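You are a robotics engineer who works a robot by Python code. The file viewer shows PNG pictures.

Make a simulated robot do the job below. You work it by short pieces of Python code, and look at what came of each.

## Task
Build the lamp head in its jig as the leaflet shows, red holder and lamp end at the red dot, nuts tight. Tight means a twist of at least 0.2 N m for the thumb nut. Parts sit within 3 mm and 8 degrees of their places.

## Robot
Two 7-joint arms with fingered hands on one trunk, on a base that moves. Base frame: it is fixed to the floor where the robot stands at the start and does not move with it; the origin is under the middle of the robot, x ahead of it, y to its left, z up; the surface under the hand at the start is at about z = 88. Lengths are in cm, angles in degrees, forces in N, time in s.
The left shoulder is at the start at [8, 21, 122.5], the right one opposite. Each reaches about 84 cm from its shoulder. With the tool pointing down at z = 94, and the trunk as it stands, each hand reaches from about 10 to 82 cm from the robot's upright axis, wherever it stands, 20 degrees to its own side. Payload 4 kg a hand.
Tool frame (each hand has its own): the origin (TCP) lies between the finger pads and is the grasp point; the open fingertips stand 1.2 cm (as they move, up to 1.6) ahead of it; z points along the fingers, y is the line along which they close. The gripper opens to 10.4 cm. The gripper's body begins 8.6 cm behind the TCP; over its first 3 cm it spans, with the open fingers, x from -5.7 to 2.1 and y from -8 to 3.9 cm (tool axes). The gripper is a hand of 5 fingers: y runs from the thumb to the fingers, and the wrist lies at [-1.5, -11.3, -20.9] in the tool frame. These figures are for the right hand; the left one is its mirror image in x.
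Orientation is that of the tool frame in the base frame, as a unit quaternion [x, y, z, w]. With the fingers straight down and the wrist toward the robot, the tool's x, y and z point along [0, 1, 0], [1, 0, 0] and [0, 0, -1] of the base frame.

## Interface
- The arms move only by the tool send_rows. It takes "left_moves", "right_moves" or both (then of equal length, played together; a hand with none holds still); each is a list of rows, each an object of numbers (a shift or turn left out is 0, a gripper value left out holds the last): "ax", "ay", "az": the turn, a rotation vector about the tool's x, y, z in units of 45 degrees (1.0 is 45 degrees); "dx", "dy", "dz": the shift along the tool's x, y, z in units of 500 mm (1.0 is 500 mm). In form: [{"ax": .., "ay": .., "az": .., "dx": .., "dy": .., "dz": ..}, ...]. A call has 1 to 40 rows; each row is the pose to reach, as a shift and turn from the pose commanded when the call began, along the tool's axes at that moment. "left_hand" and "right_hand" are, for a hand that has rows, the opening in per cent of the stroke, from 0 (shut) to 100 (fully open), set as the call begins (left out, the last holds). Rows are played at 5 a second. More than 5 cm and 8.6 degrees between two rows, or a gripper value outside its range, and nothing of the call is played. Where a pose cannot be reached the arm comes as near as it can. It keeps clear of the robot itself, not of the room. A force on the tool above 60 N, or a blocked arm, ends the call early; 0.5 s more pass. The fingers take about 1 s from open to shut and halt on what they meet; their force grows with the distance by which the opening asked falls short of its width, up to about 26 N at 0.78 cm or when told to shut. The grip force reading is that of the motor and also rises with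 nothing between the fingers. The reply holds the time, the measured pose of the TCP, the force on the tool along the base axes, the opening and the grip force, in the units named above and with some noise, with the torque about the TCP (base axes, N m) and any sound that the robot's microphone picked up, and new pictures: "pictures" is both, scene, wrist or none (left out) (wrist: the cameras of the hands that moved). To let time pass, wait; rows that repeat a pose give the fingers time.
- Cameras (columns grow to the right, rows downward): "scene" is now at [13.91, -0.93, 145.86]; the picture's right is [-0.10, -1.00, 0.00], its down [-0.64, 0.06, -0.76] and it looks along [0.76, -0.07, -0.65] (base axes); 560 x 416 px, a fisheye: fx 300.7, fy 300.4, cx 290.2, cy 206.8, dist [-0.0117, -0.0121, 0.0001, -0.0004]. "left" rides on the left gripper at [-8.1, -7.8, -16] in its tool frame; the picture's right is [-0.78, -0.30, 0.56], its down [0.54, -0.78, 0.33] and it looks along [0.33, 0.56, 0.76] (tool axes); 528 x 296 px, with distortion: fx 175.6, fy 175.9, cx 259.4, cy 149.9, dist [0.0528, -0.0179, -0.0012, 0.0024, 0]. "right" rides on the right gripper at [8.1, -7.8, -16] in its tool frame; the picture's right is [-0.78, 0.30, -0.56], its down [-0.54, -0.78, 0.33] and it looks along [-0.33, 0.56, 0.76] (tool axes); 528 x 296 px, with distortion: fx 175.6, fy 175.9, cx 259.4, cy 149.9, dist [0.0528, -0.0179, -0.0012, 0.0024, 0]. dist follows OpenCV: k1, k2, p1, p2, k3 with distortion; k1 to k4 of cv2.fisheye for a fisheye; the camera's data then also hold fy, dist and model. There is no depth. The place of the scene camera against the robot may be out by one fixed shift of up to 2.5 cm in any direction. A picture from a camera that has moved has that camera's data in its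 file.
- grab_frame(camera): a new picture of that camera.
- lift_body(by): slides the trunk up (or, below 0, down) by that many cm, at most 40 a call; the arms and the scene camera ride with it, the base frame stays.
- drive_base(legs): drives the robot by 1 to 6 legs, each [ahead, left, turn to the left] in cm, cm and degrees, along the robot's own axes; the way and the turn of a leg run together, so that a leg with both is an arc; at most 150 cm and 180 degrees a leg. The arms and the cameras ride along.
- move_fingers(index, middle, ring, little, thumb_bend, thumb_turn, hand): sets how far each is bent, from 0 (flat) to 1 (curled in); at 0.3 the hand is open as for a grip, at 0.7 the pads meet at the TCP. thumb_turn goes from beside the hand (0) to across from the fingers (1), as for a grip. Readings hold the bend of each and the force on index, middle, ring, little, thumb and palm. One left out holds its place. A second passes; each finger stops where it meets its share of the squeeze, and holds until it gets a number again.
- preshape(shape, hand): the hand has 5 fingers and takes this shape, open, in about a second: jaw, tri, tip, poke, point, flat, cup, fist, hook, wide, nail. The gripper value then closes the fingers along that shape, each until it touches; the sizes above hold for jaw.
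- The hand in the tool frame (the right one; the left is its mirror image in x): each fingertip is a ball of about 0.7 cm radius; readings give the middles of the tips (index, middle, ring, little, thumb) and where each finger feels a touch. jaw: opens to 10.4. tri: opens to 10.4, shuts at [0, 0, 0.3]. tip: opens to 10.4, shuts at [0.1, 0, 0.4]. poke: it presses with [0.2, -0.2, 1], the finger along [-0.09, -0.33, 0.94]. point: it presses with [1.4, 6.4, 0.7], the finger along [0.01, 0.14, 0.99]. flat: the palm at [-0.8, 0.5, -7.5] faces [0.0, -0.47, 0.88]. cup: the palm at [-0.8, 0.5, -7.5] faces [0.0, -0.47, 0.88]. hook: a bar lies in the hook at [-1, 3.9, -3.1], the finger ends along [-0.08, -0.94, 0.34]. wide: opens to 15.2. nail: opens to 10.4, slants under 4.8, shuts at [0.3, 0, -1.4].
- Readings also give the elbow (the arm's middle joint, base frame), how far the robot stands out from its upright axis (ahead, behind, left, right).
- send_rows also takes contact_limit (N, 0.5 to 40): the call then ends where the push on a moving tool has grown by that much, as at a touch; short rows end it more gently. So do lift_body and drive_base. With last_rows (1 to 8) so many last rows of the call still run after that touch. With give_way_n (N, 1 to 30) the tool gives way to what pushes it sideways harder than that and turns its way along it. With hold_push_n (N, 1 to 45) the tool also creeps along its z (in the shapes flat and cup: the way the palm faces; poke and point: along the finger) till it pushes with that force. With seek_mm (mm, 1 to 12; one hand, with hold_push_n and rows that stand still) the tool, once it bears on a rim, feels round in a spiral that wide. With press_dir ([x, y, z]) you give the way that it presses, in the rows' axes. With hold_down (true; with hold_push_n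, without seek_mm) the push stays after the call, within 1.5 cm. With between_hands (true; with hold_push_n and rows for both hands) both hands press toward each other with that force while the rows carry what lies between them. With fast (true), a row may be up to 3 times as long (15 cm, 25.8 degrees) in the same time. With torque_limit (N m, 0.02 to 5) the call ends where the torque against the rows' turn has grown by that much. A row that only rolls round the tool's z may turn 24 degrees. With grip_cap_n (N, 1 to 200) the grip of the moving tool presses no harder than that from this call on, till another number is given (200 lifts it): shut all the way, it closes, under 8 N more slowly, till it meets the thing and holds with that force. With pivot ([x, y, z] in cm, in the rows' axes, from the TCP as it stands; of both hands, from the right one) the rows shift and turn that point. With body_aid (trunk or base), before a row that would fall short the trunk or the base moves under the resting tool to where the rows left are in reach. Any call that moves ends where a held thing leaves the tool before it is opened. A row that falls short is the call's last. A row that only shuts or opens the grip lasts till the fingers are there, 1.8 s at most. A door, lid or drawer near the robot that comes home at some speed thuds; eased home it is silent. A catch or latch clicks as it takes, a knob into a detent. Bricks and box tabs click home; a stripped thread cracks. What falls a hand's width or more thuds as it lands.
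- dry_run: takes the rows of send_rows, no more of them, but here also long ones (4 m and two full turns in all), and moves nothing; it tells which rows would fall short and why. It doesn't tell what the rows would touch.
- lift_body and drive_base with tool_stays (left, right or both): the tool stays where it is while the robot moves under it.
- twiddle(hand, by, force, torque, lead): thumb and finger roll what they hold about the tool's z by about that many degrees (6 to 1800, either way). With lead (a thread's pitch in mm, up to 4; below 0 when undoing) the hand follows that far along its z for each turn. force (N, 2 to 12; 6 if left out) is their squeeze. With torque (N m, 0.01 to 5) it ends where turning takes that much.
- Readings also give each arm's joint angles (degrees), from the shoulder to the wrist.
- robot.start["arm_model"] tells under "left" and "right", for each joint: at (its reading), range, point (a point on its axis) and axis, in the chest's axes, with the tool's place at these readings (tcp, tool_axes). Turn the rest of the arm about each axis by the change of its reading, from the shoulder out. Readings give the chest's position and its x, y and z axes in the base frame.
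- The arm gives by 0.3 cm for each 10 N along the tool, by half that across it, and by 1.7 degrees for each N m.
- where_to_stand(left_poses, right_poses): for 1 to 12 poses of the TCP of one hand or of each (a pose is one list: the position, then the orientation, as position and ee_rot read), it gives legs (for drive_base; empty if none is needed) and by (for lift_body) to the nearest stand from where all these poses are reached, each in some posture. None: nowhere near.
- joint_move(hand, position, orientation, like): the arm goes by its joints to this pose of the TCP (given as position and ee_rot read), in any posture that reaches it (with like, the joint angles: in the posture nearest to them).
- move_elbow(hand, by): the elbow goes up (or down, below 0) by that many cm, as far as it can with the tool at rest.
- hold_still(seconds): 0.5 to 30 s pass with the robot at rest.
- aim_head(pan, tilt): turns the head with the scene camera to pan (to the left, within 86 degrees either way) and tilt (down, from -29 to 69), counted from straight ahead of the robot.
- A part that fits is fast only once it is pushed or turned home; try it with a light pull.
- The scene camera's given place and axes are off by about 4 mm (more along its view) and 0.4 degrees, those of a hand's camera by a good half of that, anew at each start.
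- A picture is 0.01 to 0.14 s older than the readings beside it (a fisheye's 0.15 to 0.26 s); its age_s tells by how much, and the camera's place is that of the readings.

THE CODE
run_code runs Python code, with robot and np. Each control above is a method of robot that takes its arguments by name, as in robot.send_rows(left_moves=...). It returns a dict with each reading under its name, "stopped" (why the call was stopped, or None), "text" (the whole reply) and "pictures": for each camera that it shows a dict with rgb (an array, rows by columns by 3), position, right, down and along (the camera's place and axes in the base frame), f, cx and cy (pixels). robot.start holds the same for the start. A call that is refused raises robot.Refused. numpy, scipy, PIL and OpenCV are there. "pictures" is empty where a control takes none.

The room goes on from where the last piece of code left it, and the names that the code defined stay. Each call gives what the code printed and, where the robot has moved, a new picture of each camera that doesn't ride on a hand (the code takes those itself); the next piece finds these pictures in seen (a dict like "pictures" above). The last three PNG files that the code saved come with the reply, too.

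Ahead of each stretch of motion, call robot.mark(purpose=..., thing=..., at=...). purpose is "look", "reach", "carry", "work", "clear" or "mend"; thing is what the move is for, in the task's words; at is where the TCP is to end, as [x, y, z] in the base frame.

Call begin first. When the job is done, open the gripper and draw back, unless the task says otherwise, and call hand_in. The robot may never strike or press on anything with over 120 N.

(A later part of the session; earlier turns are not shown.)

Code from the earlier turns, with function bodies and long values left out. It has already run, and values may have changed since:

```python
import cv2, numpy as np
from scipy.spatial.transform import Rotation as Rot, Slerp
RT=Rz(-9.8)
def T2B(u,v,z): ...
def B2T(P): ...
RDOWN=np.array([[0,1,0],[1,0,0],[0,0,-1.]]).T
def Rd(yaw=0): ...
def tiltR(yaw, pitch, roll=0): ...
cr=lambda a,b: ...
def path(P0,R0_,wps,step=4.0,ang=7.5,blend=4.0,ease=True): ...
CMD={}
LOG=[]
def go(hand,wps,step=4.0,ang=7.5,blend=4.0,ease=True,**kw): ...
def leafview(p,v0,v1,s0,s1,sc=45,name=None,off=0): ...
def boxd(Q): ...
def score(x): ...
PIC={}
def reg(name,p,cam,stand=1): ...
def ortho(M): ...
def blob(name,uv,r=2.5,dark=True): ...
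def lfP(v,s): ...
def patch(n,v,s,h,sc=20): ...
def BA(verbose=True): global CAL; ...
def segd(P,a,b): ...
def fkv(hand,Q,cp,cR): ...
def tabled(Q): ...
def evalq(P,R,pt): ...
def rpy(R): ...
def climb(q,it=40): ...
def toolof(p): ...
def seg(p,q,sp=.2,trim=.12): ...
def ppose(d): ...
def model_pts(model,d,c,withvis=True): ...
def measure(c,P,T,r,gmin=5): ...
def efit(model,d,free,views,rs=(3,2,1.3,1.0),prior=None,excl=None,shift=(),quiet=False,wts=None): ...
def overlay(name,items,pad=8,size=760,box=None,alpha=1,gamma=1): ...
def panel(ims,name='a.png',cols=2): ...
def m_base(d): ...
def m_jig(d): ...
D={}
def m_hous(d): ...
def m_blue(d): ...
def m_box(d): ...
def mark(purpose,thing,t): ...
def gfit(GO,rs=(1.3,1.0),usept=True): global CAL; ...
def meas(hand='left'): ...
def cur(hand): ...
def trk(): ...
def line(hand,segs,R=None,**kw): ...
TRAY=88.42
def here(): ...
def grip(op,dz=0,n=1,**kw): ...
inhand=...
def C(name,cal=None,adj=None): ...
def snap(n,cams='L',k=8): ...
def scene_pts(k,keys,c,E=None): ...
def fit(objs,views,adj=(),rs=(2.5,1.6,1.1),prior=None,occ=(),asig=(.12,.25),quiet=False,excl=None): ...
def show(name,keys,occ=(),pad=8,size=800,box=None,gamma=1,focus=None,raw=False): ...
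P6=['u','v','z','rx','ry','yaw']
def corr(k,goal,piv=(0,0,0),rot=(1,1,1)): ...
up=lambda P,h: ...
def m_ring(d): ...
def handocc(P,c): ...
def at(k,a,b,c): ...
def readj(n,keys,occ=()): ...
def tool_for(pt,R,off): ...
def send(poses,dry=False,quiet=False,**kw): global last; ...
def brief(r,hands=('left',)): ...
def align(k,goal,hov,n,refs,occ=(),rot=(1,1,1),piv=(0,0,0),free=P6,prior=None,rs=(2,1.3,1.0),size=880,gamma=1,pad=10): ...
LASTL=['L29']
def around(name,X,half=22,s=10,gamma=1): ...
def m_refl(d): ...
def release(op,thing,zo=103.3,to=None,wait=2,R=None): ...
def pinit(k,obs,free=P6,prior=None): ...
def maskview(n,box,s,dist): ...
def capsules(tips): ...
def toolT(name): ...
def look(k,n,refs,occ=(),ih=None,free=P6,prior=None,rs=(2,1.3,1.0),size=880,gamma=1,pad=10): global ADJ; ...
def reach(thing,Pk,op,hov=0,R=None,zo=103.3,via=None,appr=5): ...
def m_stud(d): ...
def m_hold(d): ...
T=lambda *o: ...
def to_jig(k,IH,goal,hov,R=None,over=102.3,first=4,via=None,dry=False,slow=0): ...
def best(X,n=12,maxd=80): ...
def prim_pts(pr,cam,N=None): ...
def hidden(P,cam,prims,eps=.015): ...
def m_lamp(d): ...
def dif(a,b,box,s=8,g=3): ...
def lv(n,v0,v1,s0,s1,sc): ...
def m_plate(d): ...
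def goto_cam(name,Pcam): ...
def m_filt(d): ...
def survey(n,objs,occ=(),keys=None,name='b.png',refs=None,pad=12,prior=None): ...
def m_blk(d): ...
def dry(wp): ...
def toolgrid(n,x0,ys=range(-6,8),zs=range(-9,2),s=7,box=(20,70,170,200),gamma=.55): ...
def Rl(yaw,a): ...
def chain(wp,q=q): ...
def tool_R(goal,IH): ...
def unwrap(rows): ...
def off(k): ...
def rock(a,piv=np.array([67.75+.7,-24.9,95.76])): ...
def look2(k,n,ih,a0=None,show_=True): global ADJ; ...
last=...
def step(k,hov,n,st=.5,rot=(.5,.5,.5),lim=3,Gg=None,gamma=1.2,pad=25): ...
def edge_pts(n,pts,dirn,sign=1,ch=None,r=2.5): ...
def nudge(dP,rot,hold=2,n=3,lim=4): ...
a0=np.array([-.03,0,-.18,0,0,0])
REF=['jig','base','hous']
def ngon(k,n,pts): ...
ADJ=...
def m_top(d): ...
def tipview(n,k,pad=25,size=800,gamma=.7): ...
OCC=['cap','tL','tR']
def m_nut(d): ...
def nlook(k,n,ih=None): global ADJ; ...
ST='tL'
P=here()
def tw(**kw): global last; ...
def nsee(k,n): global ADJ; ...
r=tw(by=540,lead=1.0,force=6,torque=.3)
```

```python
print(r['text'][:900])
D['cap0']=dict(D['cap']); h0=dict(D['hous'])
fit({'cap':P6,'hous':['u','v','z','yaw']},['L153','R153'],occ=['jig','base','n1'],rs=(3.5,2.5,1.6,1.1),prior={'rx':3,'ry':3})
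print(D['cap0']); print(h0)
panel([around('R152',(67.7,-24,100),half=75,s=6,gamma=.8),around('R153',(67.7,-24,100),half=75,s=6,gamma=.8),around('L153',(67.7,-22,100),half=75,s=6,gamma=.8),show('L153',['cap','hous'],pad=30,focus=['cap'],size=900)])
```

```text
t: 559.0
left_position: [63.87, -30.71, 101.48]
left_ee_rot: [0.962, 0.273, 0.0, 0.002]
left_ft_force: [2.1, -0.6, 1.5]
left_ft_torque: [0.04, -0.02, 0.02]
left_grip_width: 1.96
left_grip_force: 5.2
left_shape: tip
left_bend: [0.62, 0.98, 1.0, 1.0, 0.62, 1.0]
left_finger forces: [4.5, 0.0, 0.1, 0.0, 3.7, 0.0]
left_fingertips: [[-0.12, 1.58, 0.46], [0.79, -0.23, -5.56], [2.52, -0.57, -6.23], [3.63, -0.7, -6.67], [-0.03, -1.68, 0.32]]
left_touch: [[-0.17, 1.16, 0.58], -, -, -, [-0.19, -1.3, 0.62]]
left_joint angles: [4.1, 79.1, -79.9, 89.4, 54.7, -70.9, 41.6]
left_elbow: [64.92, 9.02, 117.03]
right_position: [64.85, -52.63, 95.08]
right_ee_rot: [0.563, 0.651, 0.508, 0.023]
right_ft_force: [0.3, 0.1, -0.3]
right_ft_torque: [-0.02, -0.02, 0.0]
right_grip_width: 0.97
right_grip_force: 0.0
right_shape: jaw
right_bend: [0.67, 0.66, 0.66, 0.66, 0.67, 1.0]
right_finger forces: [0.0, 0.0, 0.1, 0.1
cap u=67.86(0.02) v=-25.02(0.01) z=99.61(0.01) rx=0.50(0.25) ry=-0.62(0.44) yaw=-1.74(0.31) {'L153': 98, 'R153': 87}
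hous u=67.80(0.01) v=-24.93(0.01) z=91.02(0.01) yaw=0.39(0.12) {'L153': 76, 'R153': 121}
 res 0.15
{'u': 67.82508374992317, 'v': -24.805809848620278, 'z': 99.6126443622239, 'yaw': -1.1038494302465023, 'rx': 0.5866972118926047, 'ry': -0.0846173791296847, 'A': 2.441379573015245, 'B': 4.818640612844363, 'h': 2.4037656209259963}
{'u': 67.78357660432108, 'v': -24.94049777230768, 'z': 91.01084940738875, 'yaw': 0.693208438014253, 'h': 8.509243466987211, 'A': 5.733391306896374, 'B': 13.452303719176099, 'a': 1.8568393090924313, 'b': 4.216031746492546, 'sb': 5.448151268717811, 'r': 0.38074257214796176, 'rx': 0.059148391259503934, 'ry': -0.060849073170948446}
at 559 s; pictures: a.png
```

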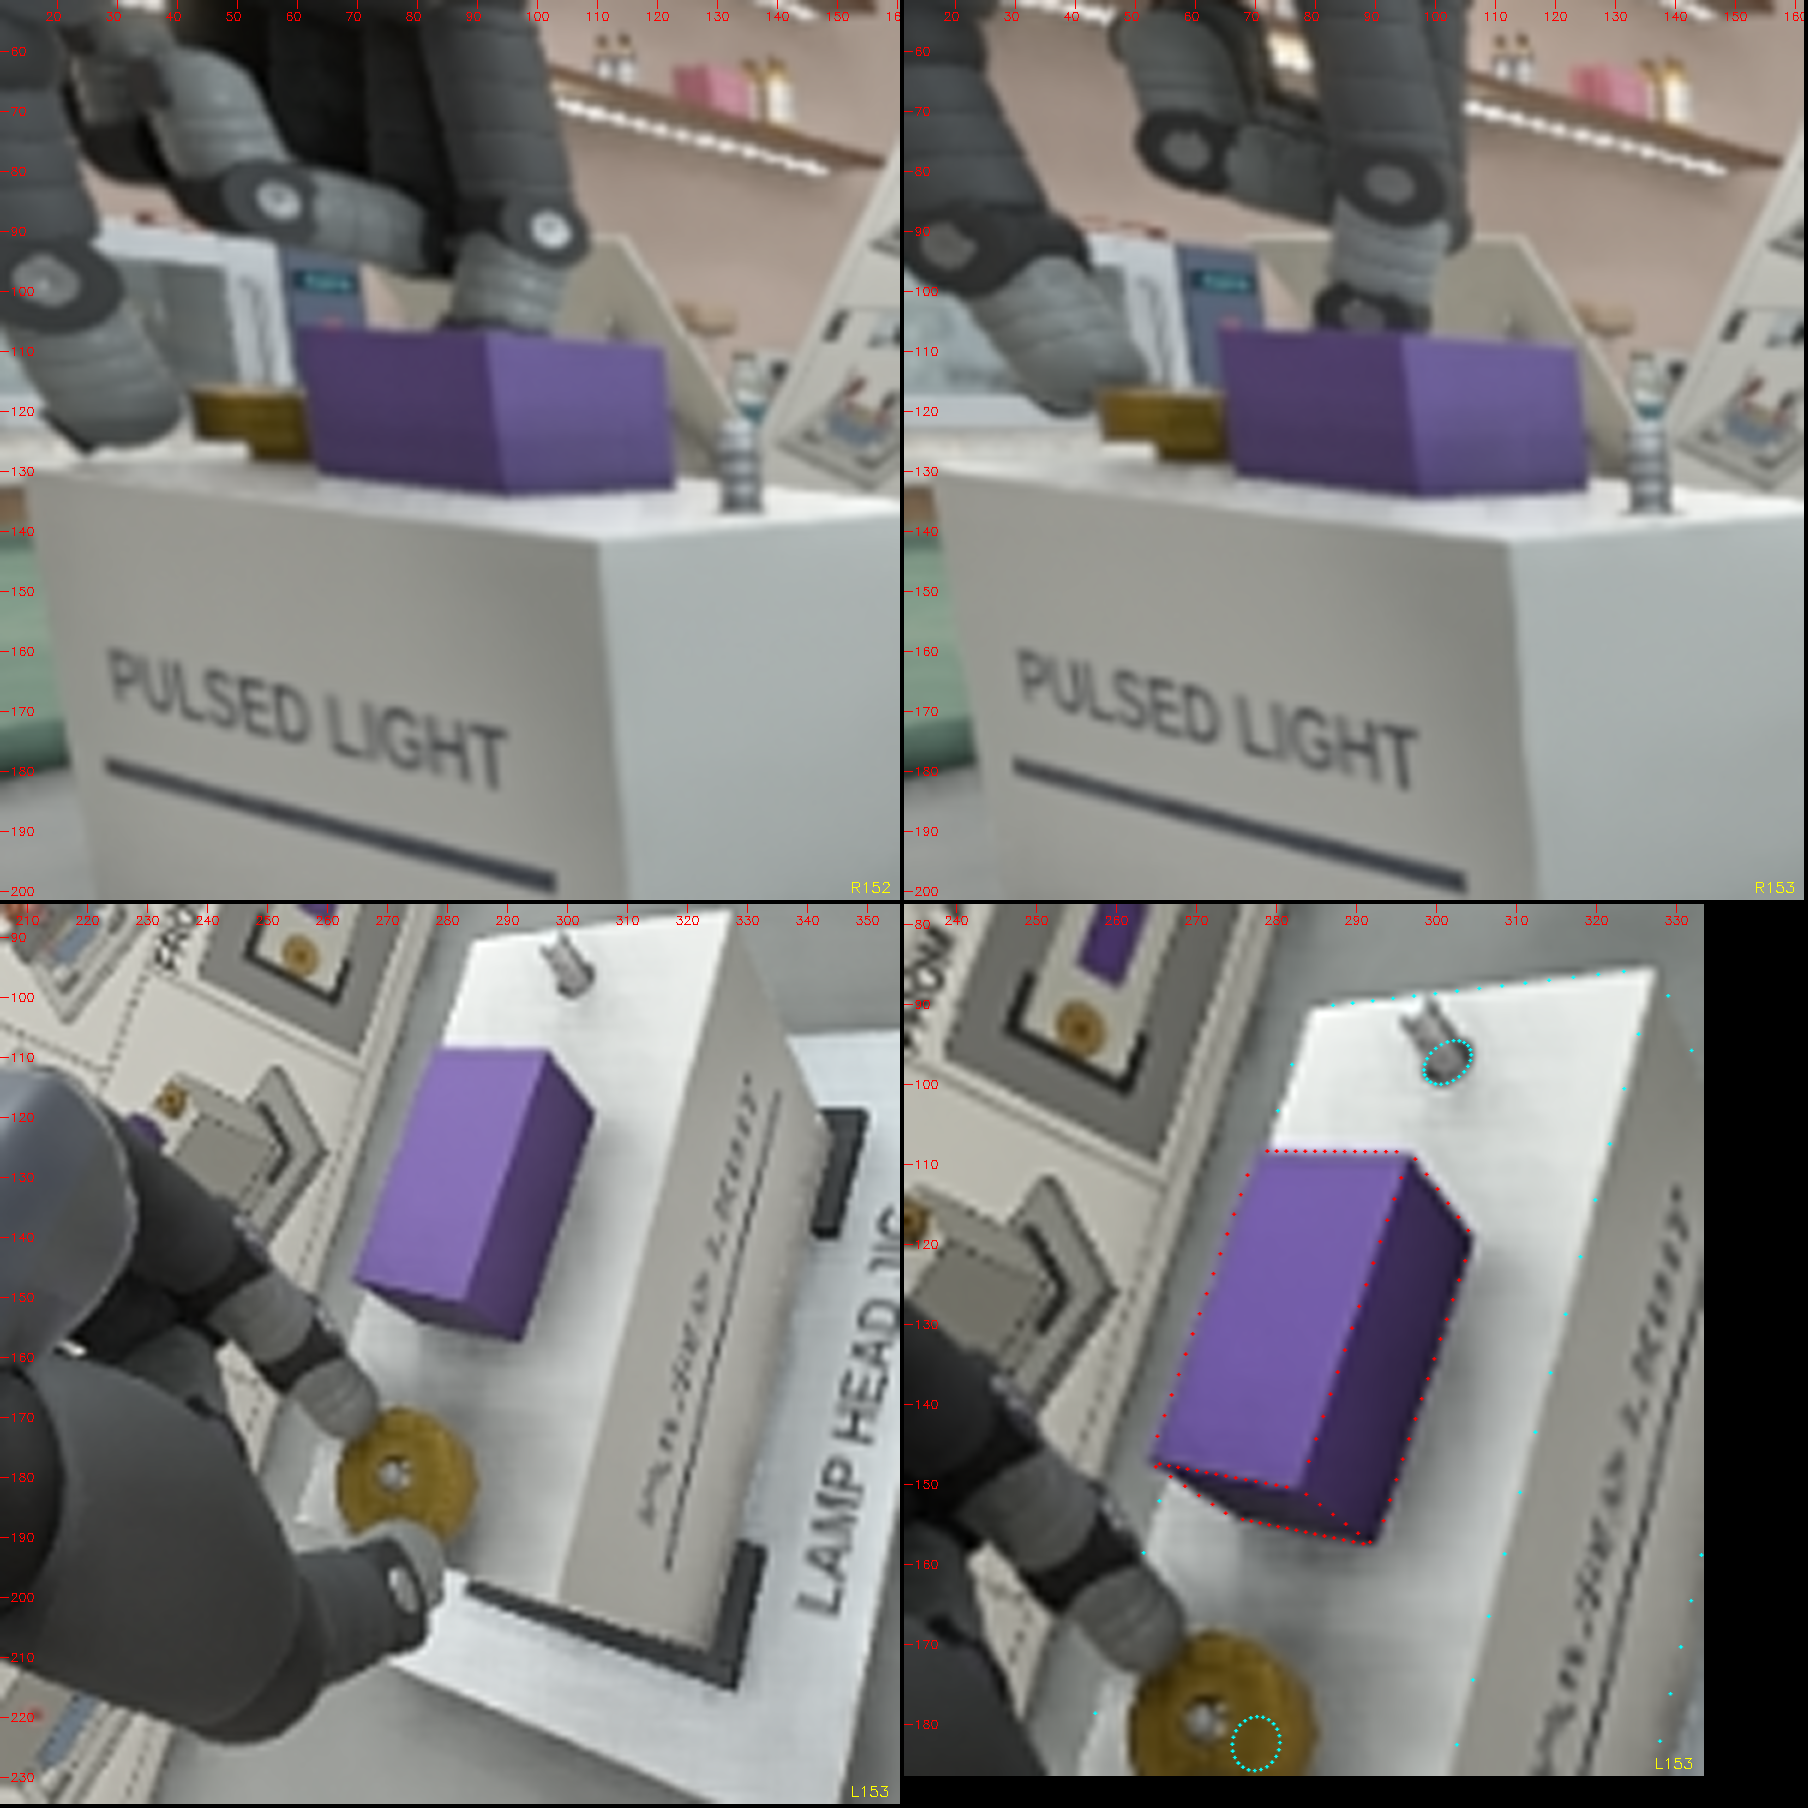

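```python
print(inhand(D['n1'],'L153')[0], ADJ)
CMD['left']=meas('left'); P0,R0=cur('left')
tgt=np.array([67.92,-19.27,100.95])
mark('mend','thumb nut',tgt)
ys=[-48,-44,-37,-29,-21,-13,-5,3,11,18,23,25]; fs=np.clip((np.array(ys)+40)/55,0,1)
pp=[(P0+(T2B(*tgt)-P0)*f,Rd(y)) for y,f in zip(ys,fs)]
t=send({'left':pp},dry=True); print(t)
if 'short' not in t:
    send({'left':pp},left_hand=30,contact_limit=6); trk(); nsee('n1',154); print(inhand(D['n1'],'L154')[0], last['left_fingertips'])
```

```text
[-0.46 -0.09  2.01] {'L': array([ 0.06,  0.02, -0.14, -0.23,  0.09,  0.13]), 'R': array([-0.06,  0.08, -0.02, -0.06, -0.05, -0.11])}
every row is in reach
left fingertips at the last pose, as now bent (base frame): [[65.0, -30.2, 100.4], [62.9, -29.9, 106.3], [62.2, -28.3, 107.0], [61.8, -27.3, 107.5], [61.7, -31.0, 100.5]]
t=561.9 stopped=no
 left T=[ 67.57 -19.07 100.75] rpy=[ 0.1  -0.1  25.07] F=[-0.18 -0.13  0.7 ] M=[-0.01  0.01 -0.01] w=3.36 gf=0.1 ff=[0.0, 0.1, 0.0, 0.1, 0.0, 0.0] q=[ -21.   81.  -79.   69.   43. -112.  110.]
 trk [-0.35  0.2  -0.2   0.13 -0.05  0.07]
n1 u=67.90(0.02) v=-19.52(0.02) z=99.57(0.02) rx=-1.24(0.92) ry=-1.62(0.90) {'L154': 60, 'R154': 42}
 res 0.16
 off [ 0.01 -0.1  -1.36 -1.24 -1.62  0.  ]
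[-0.56  0.1   1.38] [[-0.08, 2.24, 0.35], [0.88, -0.4, -4.73], [2.44, -0.71, -5.51], [3.72, -0.83, -6.22], [0.01, -2.4, 0.28]]
at 562 s; pictures: scene, a.png
```

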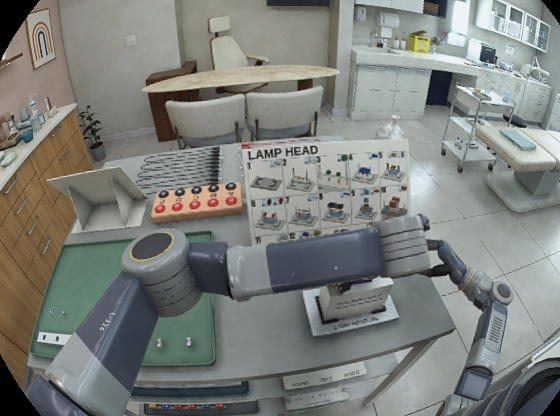

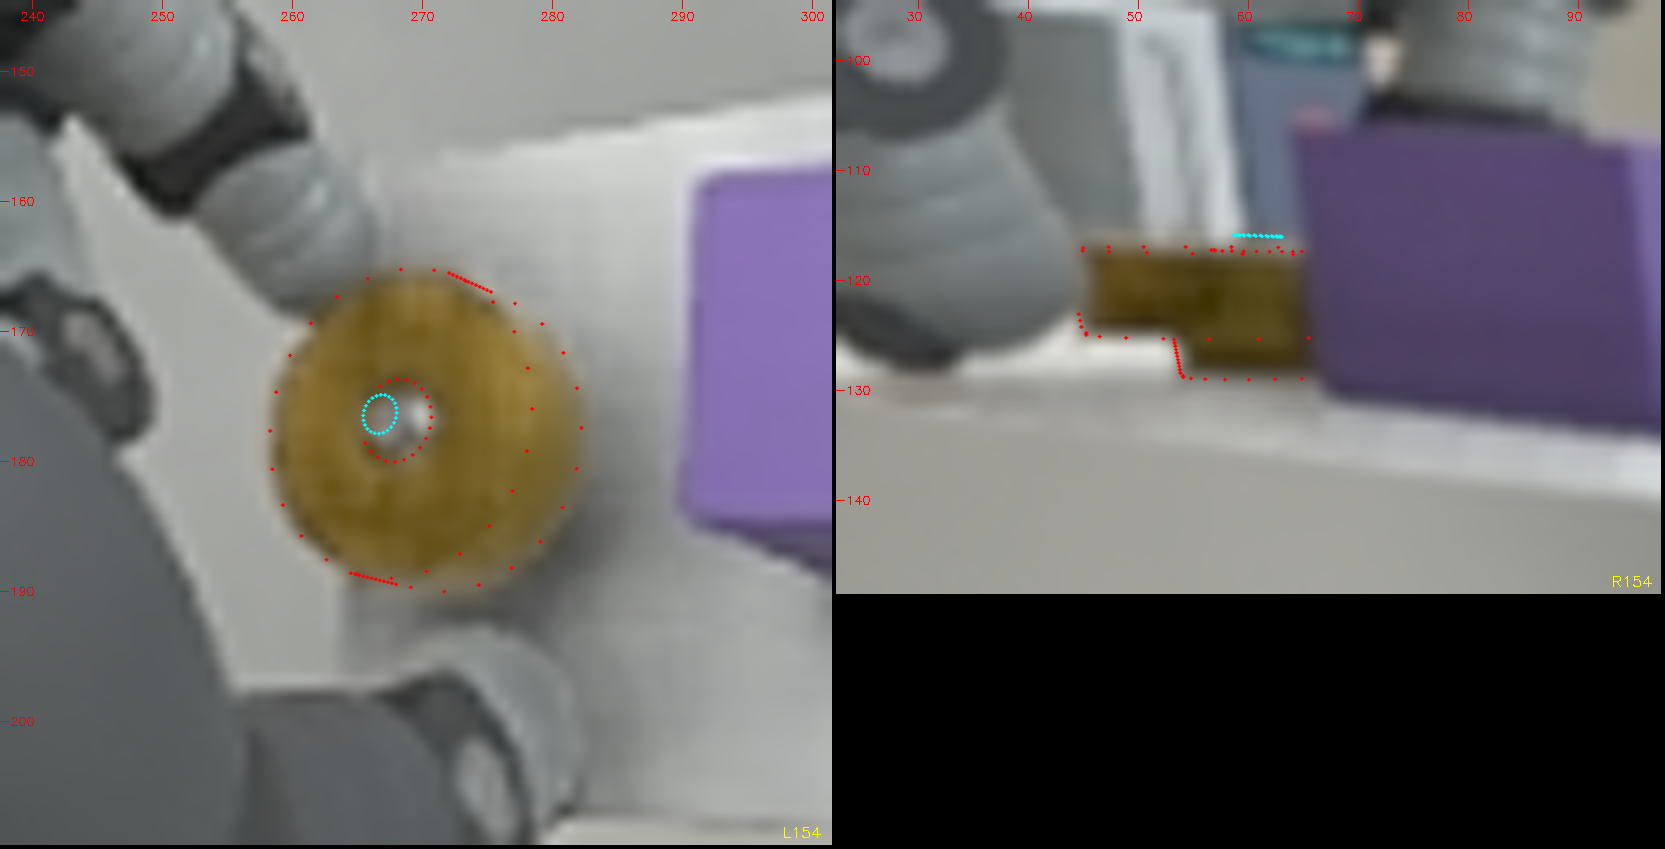

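```python
P,Rr=cur('left'); P1=P+Rr@np.array([-.36,.08,-.1])
send({'left':[(P+(P1-P)*.6,Rr),(P1,Rr),(P1,Rr)]}); trk()
snap(155,'L',8); PIC['L155']['adj']=ADJ['L'].copy(); fit({k:[] for k in REF},['L155'],adj=['L155'],occ=['n1','cap'],rs=(3,2,1.2),quiet=True)
print(inhand(D['n1'],'L155')[0]); panel([tipview('L155','n1')])
```

```text
t=562.6 stopped=no
 left T=[ 67.79 -19.43 100.98] rpy=[ 0.21 -0.23 24.94] F=[-0.72  0.08  0.3 ] M=[ 0.02 -0.02 -0.03] w=3.36 gf=0.0 ff=[0.0, 0.0, 0.0, 0.0, 0.1, 0.0] q=[ -22.   81.  -79.   68.   43. -112.  109.]
 trk [-0.35  0.14 -0.07  0.29 -0.12 -0.06]
[-0.17  0.03  1.48]
at 563 s; pictures: scene, a.png
```

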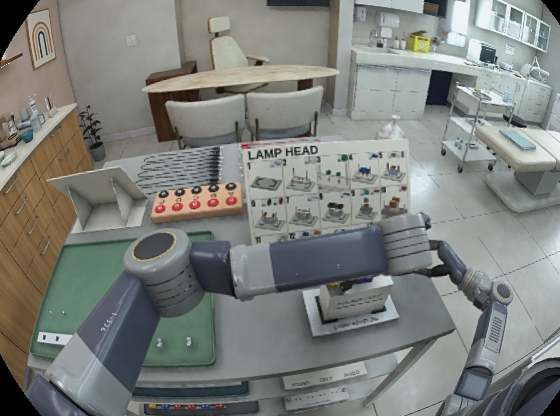

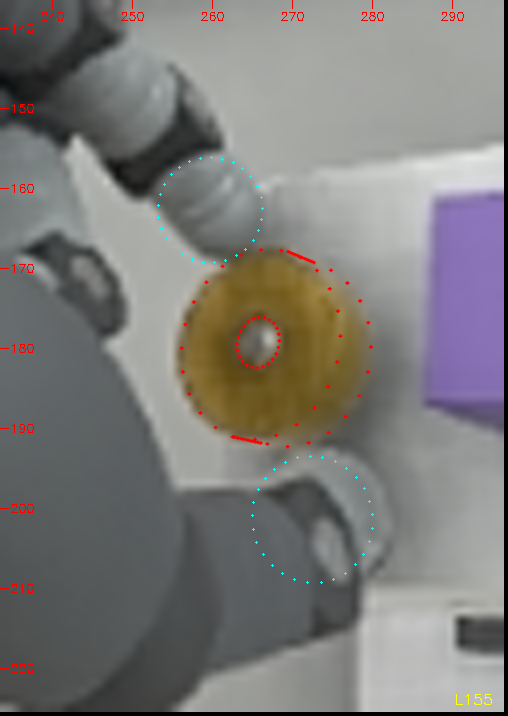

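```python
mark('work','thumb nut',here())
r=grip(0,n=4); M0=np.array(r['left_ft_torque']); print([l for l in r['text'].split('\n') if 'mean' in l])
def twist(deg,st=2.5,lim=.27,hold=0,piv=(-.1,0,0)):
    P,Rr=cur('left'); c=P+Rr@np.array(piv,float); pp=[]
    for a in np.arange(st,deg+1e-6,st):
        R1=Rr@Rot.from_euler('z',a,degrees=True).as_matrix(); pp.append((c-R1@np.array(piv,float),R1))
    pp+=pp[-1:]*hold
    r=send({'left':pp},torque_limit=lim); trk(); print(r['stopped'], r['left_fingertips'], r['left_ft_torque']); return r
r=twist(30)
nsee('n1',156)
```

```text
t=564.3 stopped=no
 left T=[ 67.8  -19.44 100.95] rpy=[ 0.17 -0.26 24.88] F=[ 0.07 -1.    0.6 ] M=[-0.02 -0.01 -0.01] w=1.91 gf=26.3 ff=[23.7, 0.0, 0.0, 0.0, 24.0, 0.1] q=[ -22.   81.  -79.   68.   43. -112.  109.]
 left_mean force: [-0.18, 0.0, 0.05] | left_touch: [[0.0, 1.35, 0.29], -, -, -, [0.04, -1.11, 0.22]]
 tips [[-0.04, 1.64, 0.27], [0.93, -0.37, -5.49], [2.49, -0.82, -6.18], [3.6, -0.8, -6.64], [0.01, -1.63, 0.13]]
['left_mean force: [-0.18, 0.0, 0.05]', 'right_mean force: [-0.15, 0.06, -0.23]']
t=568.6 stopped=no
 left T=[ 68.01 -19.45 100.85] rpy=[ 0.35  0.11 -4.6 ] F=[-0.18  0.48 -0.3 ] M=[-0.01 -0.03  0.2 ] w=1.89 gf=25.9 ff=[23.9, 0.1, 0.1, 0.1, 25.6, 0.0] q=[-11.  81. -82.  83.  42. -97.  88.]
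 left_touch: [[-0.09, 1.3, 0.25], -, -, -, [-0.19, -1.1, 0.24]]
 trk [-0.18  0.11 -0.2   0.35  0.08  0.4 ]
None [[-0.04, 1.64, 0.27], [0.89, -0.3, -6.0], [2.42, -0.42, -6.54], [3.74, -0.46, -7.01], [-0.06, -1.61, 0.18]] [-0.02, -0.03, 0.2]
n1 u=68.00(0.02) v=-19.37(0.03) z=99.53(0.02) rx=-1.70(1.09) ry=-0.97(1.22) {'L156': 38, 'R156': 27}
 res 0.12
 off [ 0.11  0.05 -1.4  -1.7  -0.97  0.  ]
at 569 s; pictures: scene, a.png
```

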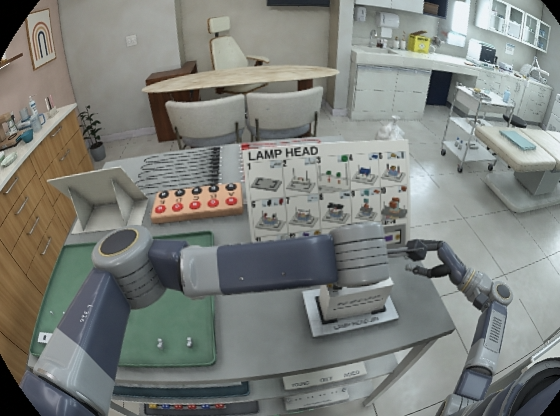

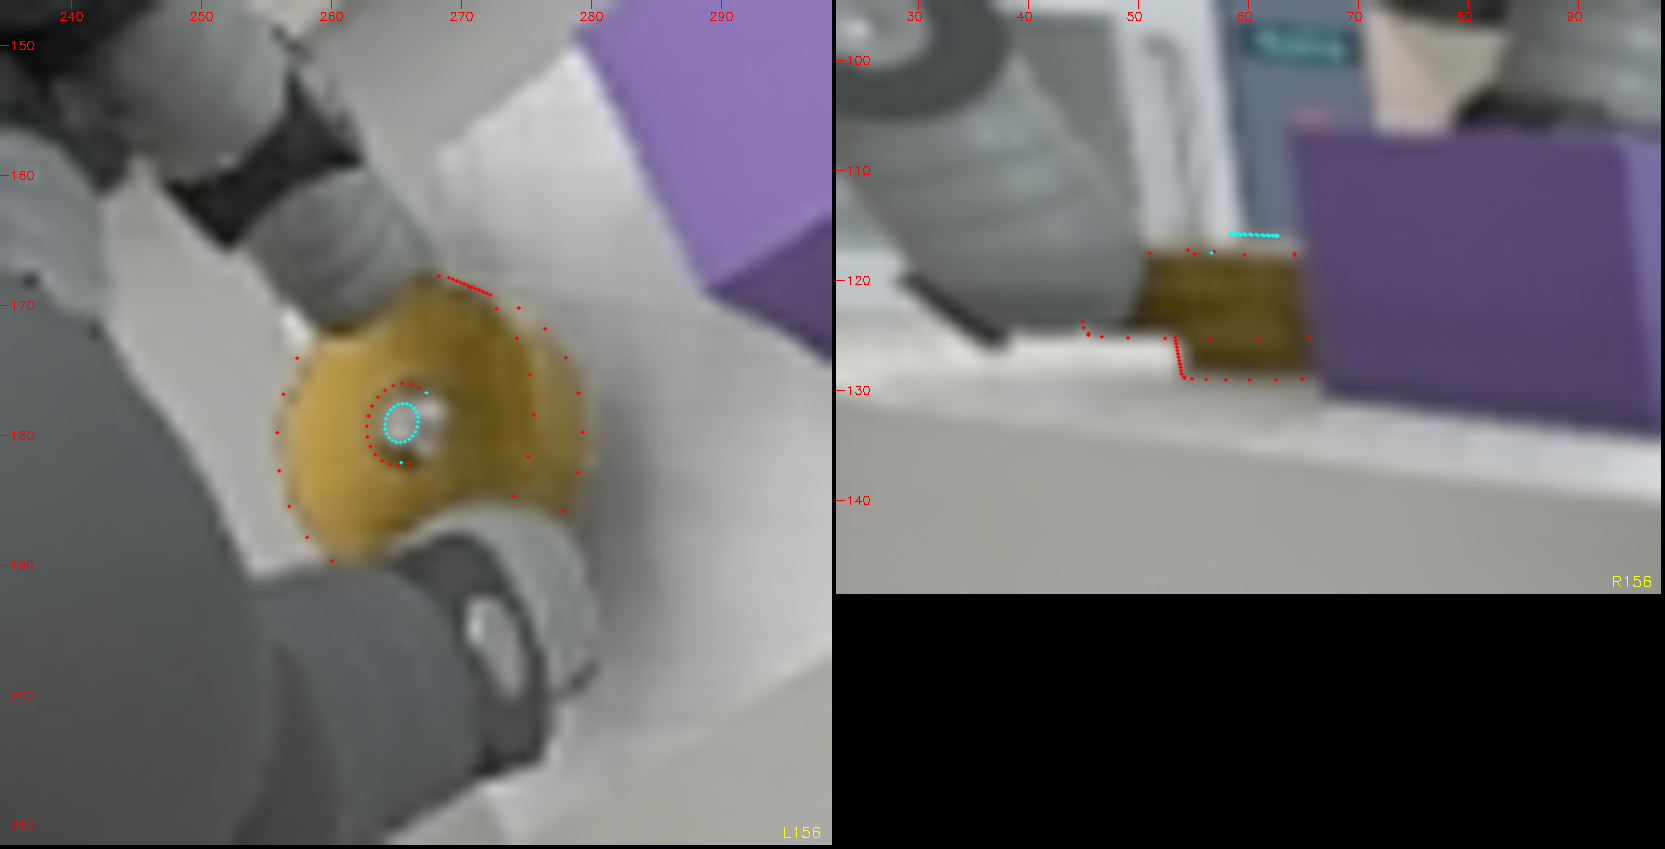

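```python
r=twist(20,st=2.5,lim=.11)
r2=robot.hold_still(seconds=.5); print(r2['left_ft_torque'], r2.get('heard'), r.get('heard'))
nsee('n1',157)
```

```text
t=570.5 stopped=no
 left T=[ 68.03 -19.49 100.88] rpy=[  0.15   0.29 -24.43] F=[-2.42  0.5   0.7 ] M=[-0.01 -0.01  0.22] w=1.92 gf=25.6 ff=[24.0, 0.1, 0.0, 0.1, 26.0, 0.0] q=[ -3.  81. -82.  88.  46. -85.  70.]
 left_touch: [[-0.14, 1.36, 0.26], -, -, -, [-0.14, -1.17, 0.26]]
 trk [-0.2   0.08 -0.17  0.26  0.21  0.57]
None [[-0.04, 1.64, 0.27], [0.89, -0.3, -6.0], [2.42, -0.42, -6.54], [3.74, -0.46, -7.01], [-0.06, -1.61, 0.18]] [-0.01, -0.01, 0.22]
[-0.02, -0.02, 0.28] None None
n1 u=67.99(0.01) v=-19.42(0.02) z=99.51(0.02) rx=-1.74(0.98) ry=0.68(1.21) {'L157': 40, 'R157': 31}
 res 0.08
 off [ 0.11  0.01 -1.42 -1.74  0.68  0.  ]
at 571 s; pictures: scene, a.png
```

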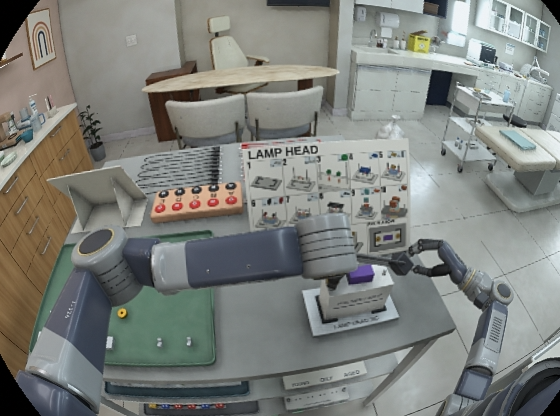

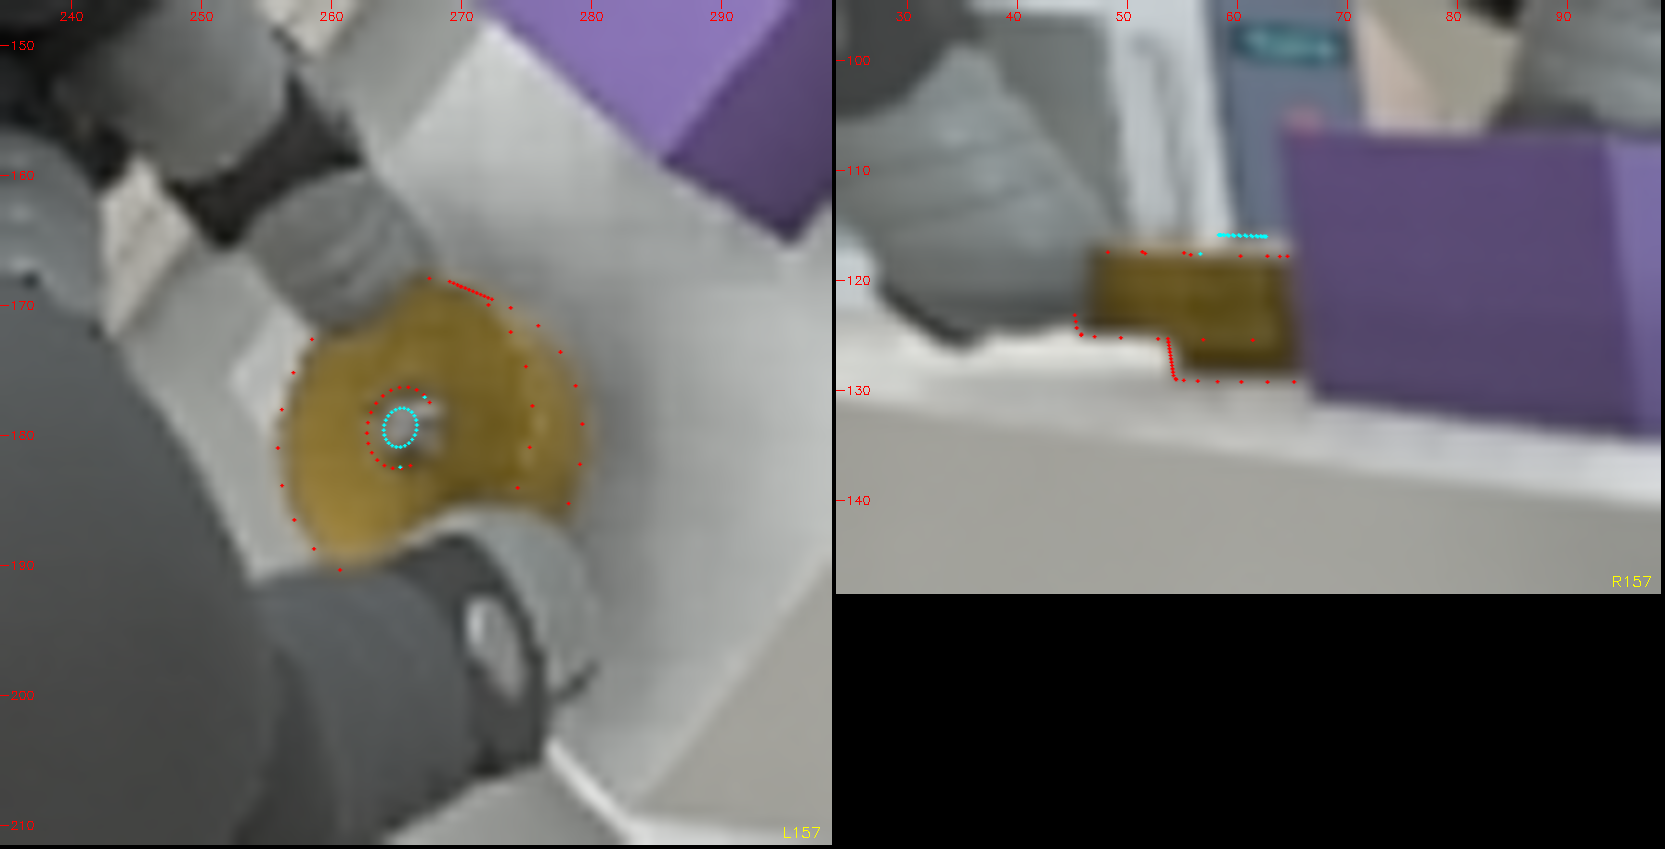

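```python
g=robot.grab_frame(camera='right'); print([k for k in g.keys()], g.get('text','')[:300])
print([l for l in r2['text'].split('\n') if 'mean' in l or 'ft_' in l])
Mz=np.array([e['left_ft_torque'][2] for e in LOG[-60:] if e.get('left_grip_force',0)<11]); print('idle Mz mean/std',Mz.mean().round(3),Mz.std().round(3),len(Mz))
```

```text
['stopped', 'text', 'taken', 'pictures'] taken
['left_position: [63.51, -30.69, 100.86]', 'left_ee_rot: [0.884, 0.468, 0.0, -0.003]', 'left_ft_force: [-2.6, 0.8, 0.2]', 'left_mean force: [-1.88, 0.45, -0.03]', 'left_ft_torque: [-0.02, -0.02, 0.28]', 'left_grip_width: 1.92', 'left_grip_force: 26.0', 'left_shape: tip', 'left_bend: [0.63, 1.0, 1.0, 1.0, 0.62, 1.0]', 'left_finger forces: [24.0, 0.0, 0.0, 0.1, 26.2, 0.0]', 'left_fingertips: [[-0.04, 1.64, 0.27], [0.89, -0.3, -6.0], [2.42, -0.42, -6.54], [3.74, -0.46, -7.01], [-0.06, -1.61, 0.18]]', 'left_touch: [[-0.07, 1.28, 0.34], -, -, -, [-0.05, -1.17, 0.26]]', 'left_joint angles: [-3.4, 80.6, -82.1, 88.2, 45.6, -84.7, 69.8]', 'left_elbow: [64.2, 5.19, 117.55]', 'right_ft_force: [0.7, 0.1, 0.1]', 'right_mean force: [-0.09, 0.32, 0.15]', 'right_ft_torque: [-0.02, 0.0, 0.02]']
idle Mz mean/std -0.009 0.017 30
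at 571 s; pictures: none, as the robot has not moved
```

```python
def regrip(tgt,y0,y1,op=30):
    P0,R0=cur('left'); n=max(3,int(abs(y1-y0)/12)+1); fs=np.r_[0,np.linspace(0,1,n+1)[1:-1],.95,1]
    pp=[(P0+(T2B(*tgt)-P0)*f,Rd(y0+(y1-y0)*f)) for f in fs]
    send({'left':pp},left_hand=op); trk()
regrip(np.array([68.17,-19.53,101.08]),-25,22)
snap(158,'L',8); PIC['L158']['adj']=ADJ['L'].copy(); fit({k:[] for k in REF},['L158'],adj=['L158'],occ=['n1','cap'],rs=(3,2,1.2),quiet=True)
fit({'n1':['u','v']},['L158'],rs=(2.5,1.5,1)); ih=inhand(D['n1'],'L158')[0]; print(ih)
if abs(ih[0]+.15)<.2 and abs(ih[1])<.2:
    r=grip(0,n=4); r=twist(40,st=2.5,lim=.32,hold=0); print(r.get('heard'))
    Ms=[robot.hold_still(seconds=.5)['left_ft_torque'][2] for _ in range(2)]; print(Ms)
    nsee('n1',159)
```

```text
t=573.1 stopped=no
 left T=[ 68.04 -19.57 100.95] rpy=[ 0.26 -0.03 22.  ] F=[0.29 0.66 0.  ] M=[-0.01 -0.02 -0.01] w=3.29 gf=0.1 ff=[0.1, 0.1, 0.0, 0.1, 0.1, 0.1] q=[ -21.   81.  -79.   70.   42. -111.  107.]
 trk [-0.13 -0.04 -0.13  0.25  0.07  0.  ]
n1 u=67.96(0.01) v=-19.49(0.02) {'L158': 76}
 res 0.18
[-0.09 -0.01  1.64]
t=575.0 stopped=no
 left T=[ 68.03 -19.52 100.93] rpy=[ 0.34 -0.09 21.91] F=[ 0.28  0.76 -0.3 ] M=[ 0.01 -0.01  0.  ] w=1.84 gf=26.0 ff=[23.5, 0.0, 0.0, 0.0, 22.7, 0.0] q=[ -21.   81.  -79.   70.   42. -111.  107.]
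 left_mean force: [0.58, 0.24, 0.08] | left_touch: [[-0.14, 1.17, 0.35], -, -, -, [-0.02, -1.24, 0.25]]
 tips [[0.07, 1.6, 0.42], [0.81, -0.43, -5.67], [2.54, -0.59, -6.36], [3.7, -0.7, -6.97], [-0.11, -1.65, 0.28]]
t=580.5 stopped=stopped in row 16 (left hand): the torque grew by the amount asked; th
 left T=[ 68.04 -19.49 101.02] rpy=[  0.52   0.05 -16.1 ] F=[-0.15 -0.33  0.8 ] M=[-0.   -0.03  0.37] w=1.76 gf=26.2 ff=[26.8, 0.0, 0.1, 0.0, 27.5, 0.0] q=[ -7.  80. -82.  86.  43. -90.  78.]
 left_touch: [[-0.09, 1.34, 0.37], -, -, -, [-0.06, -1.31, 0.22]]
 trk [-0.01 -0.02 -0.06  0.51 -0.11  1.9 ]
stopped in row 16 (left hand): the torque grew by the amount asked; the commanded pose is now the measured one [[0.07, 1.6, 0.42], [0.81, -0.29, -5.86], [2.55, -0.35, -6.53], [3.67, -0.63, -7.04], [-0.11, -1.61, 0.34]] [-0.01, -0.03, 0.37]
None
[0.35, 0.36]
n1 u=67.99(0.02) v=-19.41(0.03) z=99.52(0.02) rx=-0.99(1.19) ry=0.00(1.22) {'L159': 42, 'R159': 28}
 res 0.12
 off [ 0.11  0.02 -1.41 -0.99  0.    0.  ]
at 581 s; pictures: scene, a.png
```

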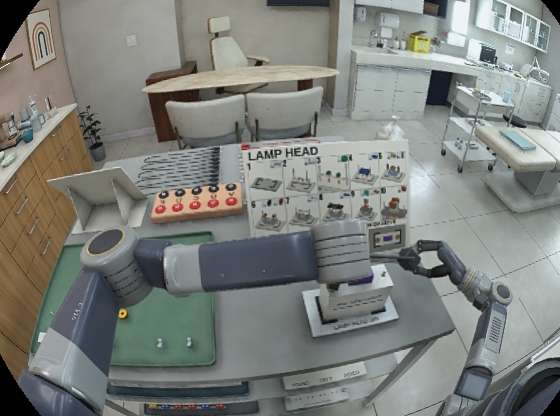

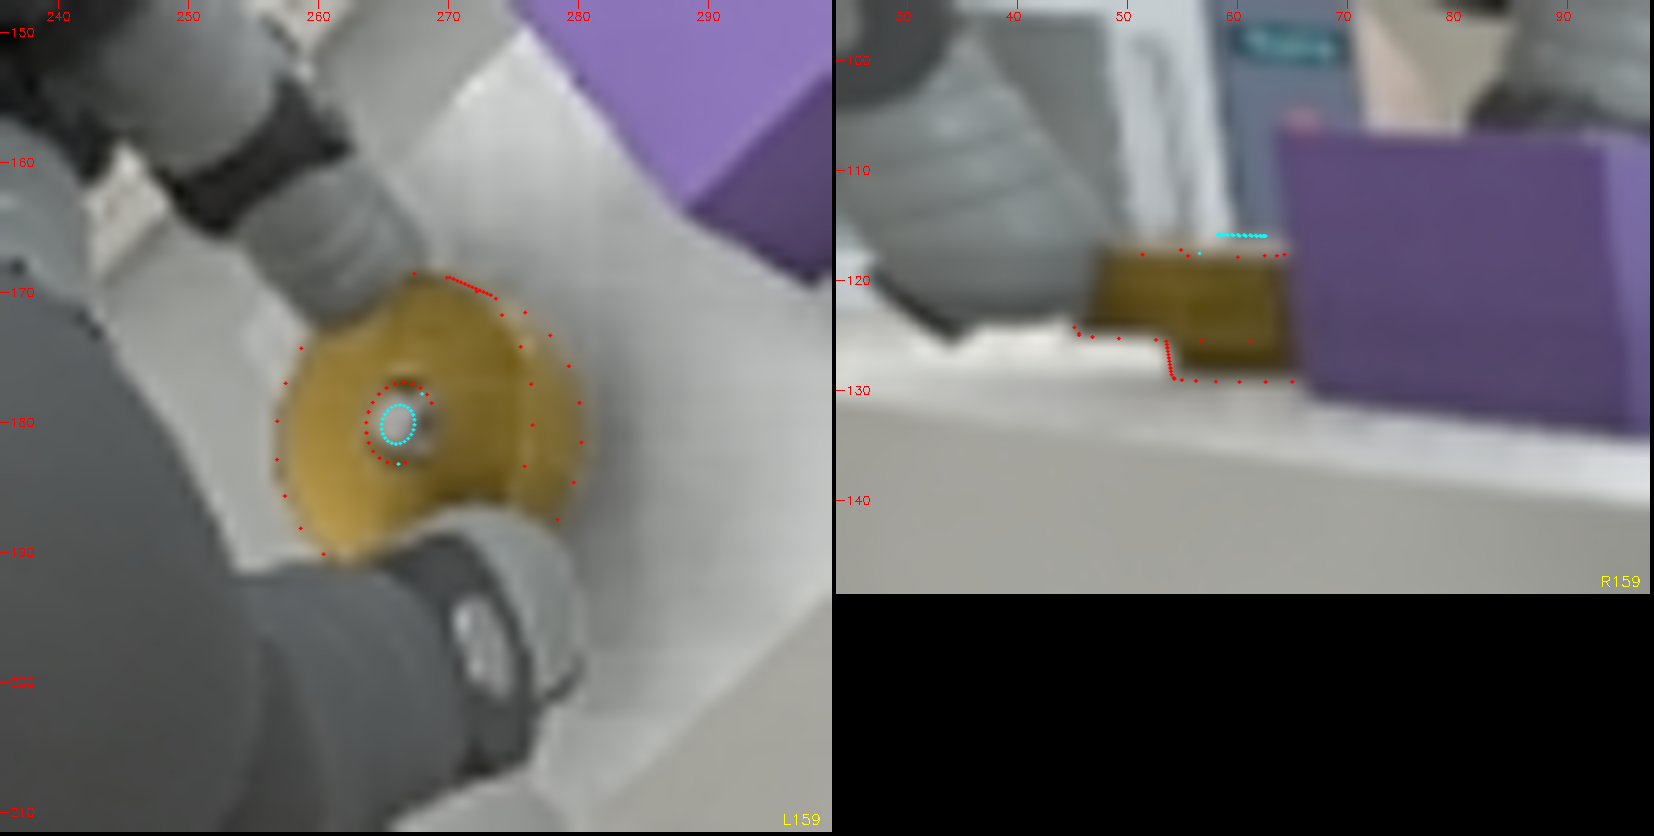

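```python
CMD['left']=meas('left'); P0,Rr=cur('left'); P=here()
mark('clear','thumb nut',(69,-12.5,104.5))
pp=[(P0,Rr)]*2+path(P0,Rr,[(T2B(P[0],P[1],103.6),Rr),(T2B(69,-12.5,104.5),Rd(-4))],step=3.6,blend=1.5)
send({'left':pp},left_hand=37); trk()
snap(160,'LR',12)
for c in 'LR': PIC[c+'160']['adj']=ADJ[c].copy()
old={k:dict(D[k]) for k in ('hous','base','cap','tR','n1')}
fit({'jig':[],'hous':['u','v','yaw'],'cap':['u','v','z','yaw','rx','ry'],'n1':['u','v','z']},['L160','R160'],adj=['L160','R160'],occ=['base'],rs=(3,2,1.3,1),prior={('hous','u'):.1,('hous','v'):.1,('hous','yaw'):.7,'rx':1,'ry':1})
D['tR'].update(r=.27)
fit({'tR':['u','v']},['L160','R160'],rs=(2.5,1.5,1.1),occ=['cap'])
print({k:[round(old[k][p],2) for p in('u','v','z','yaw')] for k in old})
panel([show(f'{c}160',['cap','n1','tR','hous'],occ=REF,pad=14,focus=['cap','n1','tR'],size=900) for c in 'LR'])
```

```text
t=584.1 stopped=no
 left T=[ 69.04 -12.56 104.44] rpy=[-0.29  0.09 -4.46] F=[0.42 0.48 0.3 ] M=[ 0.01 -0.03  0.  ] w=3.83 gf=0.0 ff=[0.1, 0.0, 0.0, 0.0, 0.1, 0.0] q=[   2.   82.  -78.   96.   45. -101.   84.]
 trk [ 0.04 -0.06 -0.06 -0.28  0.11 -0.46]
hous u=67.77(0.02) v=-24.95(0.02) yaw=-0.32(0.11) {'L160': 91, 'R160': 119}
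cap u=67.83(0.02) v=-25.03(0.03) z=99.62(0.01) yaw=-2.80(0.25) rx=0.49(0.24) ry=-0.12(0.35) {'L160': 97, 'R160': 96}
n1 u=67.94(0.02) v=-19.50(0.03) z=99.51(0.02) {'L160': 77, 'R160': 54}
 adj {'L160': array([-0.1 ,  0.  , -0.15, -0.2 , -0.2 ,  0.05]), 'R160': array([-0.09,  0.03,  0.02, -0.3 , -0.02, -0.07])}
 res 0.15
tR u=67.77(0.01) v=-30.46(0.01) {'L160': 38, 'R160': 29}
 res 0.24
{'hous': [67.8, -24.93, 91.02, 0.39], 'base': [67.75, -24.82, 89.49, -0.49], 'cap': [67.86, -25.02, 99.61, -1.74], 'tR': [67.79, -30.4, 100.95, 0], 'n1': [67.99, -19.41, 99.52, 0]}
at 584 s; pictures: scene, a.png
```

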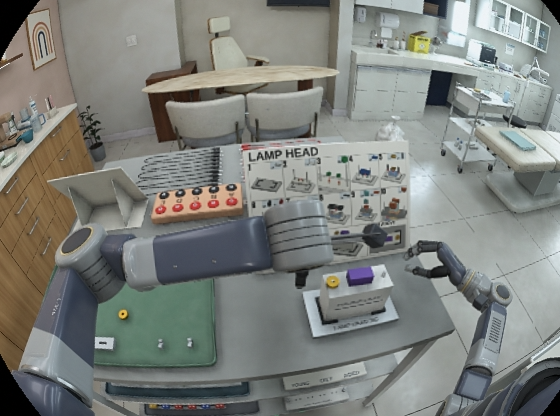

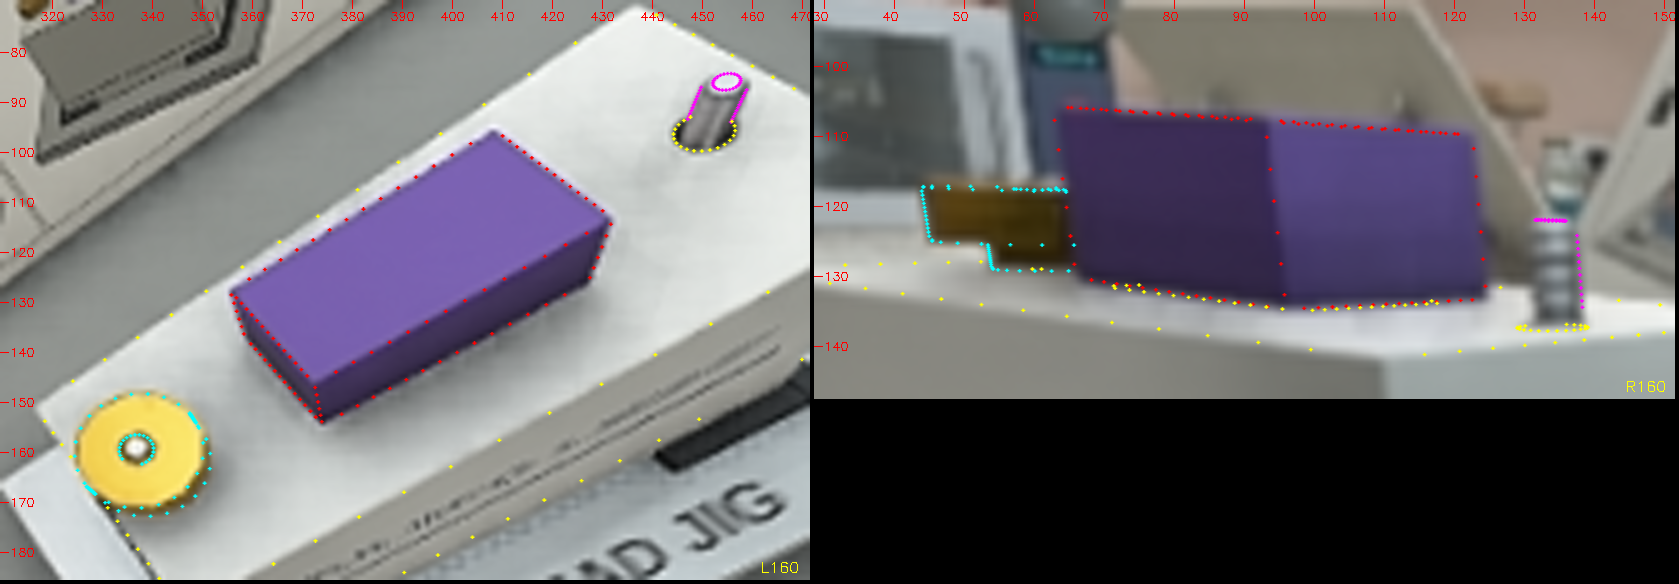

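```python
D['base'].update(u=D['base']['u']+.02,v=D['base']['v']-.07,yaw=-.9)
D['n2'].update({p:D['n1'][p] for p in('h','hc','rc','R','r')}); D['n2'].update(z=TRAY-.1,rx=0,ry=0,yaw=0); D['n2_tray']=dict(D['n2'])
CMD['left']=meas('left')
d=D['n2']; YN=14.6; Pg=np.array([d['u'],d['v'],89.65])
mark('reach','thumb nut',Pg)
wp=[(T2B(71,10,101),Rd(YN)),(T2B(*up(Pg,6)),Rd(YN)),(T2B(*up(Pg,1.6)),Rd(YN))]
pp=path(*cur('left'),wp,blend=3); t=send({'left':pp},dry=True); print(t)
if 'short' not in t:
    send({'left':pp}); trk(); snap(161,'L',8); PIC['L161']['adj']=a0.copy()
    D['n2']['z']=TRAY+.92-D['n2']['h']
    fit({'n2':['u','v']},['L161'],rs=(3,2,1.3))
    print(inhand(D['n2'],'L161')[0]); panel([tipview('L161','n2')])
```

```text
every row is in reach
left fingertips at the last pose, as now bent (base frame): [[78.7, 16.0, 91.0], [75.6, 16.6, 96.1], [75.2, 18.2, 97.0], [75.0, 19.4, 97.6], [73.4, 15.6, 91.0]]
t=587.9 stopped=no
 left T=[72.36 28.72 91.54] rpy=[-0.03 -0.26 14.48] F=[-0.63  0.7   0.4 ] M=[ 0.05 -0.    0.02] w=3.83 gf=0.1 ff=[0.0, 0.1, 0.0, 0.0, 0.0, 0.0] q=[ 82.  67. -99. 110.  35. -66.  56.]
 trk [ 0.06  0.21  0.29  0.04 -0.26 -0.12]
n2 u=72.29(0.02) v=28.61(0.02) {'L161': 73}
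 res 0.22
[-0.05 -0.03  3.59]
at 588 s; pictures: scene, a.png
```

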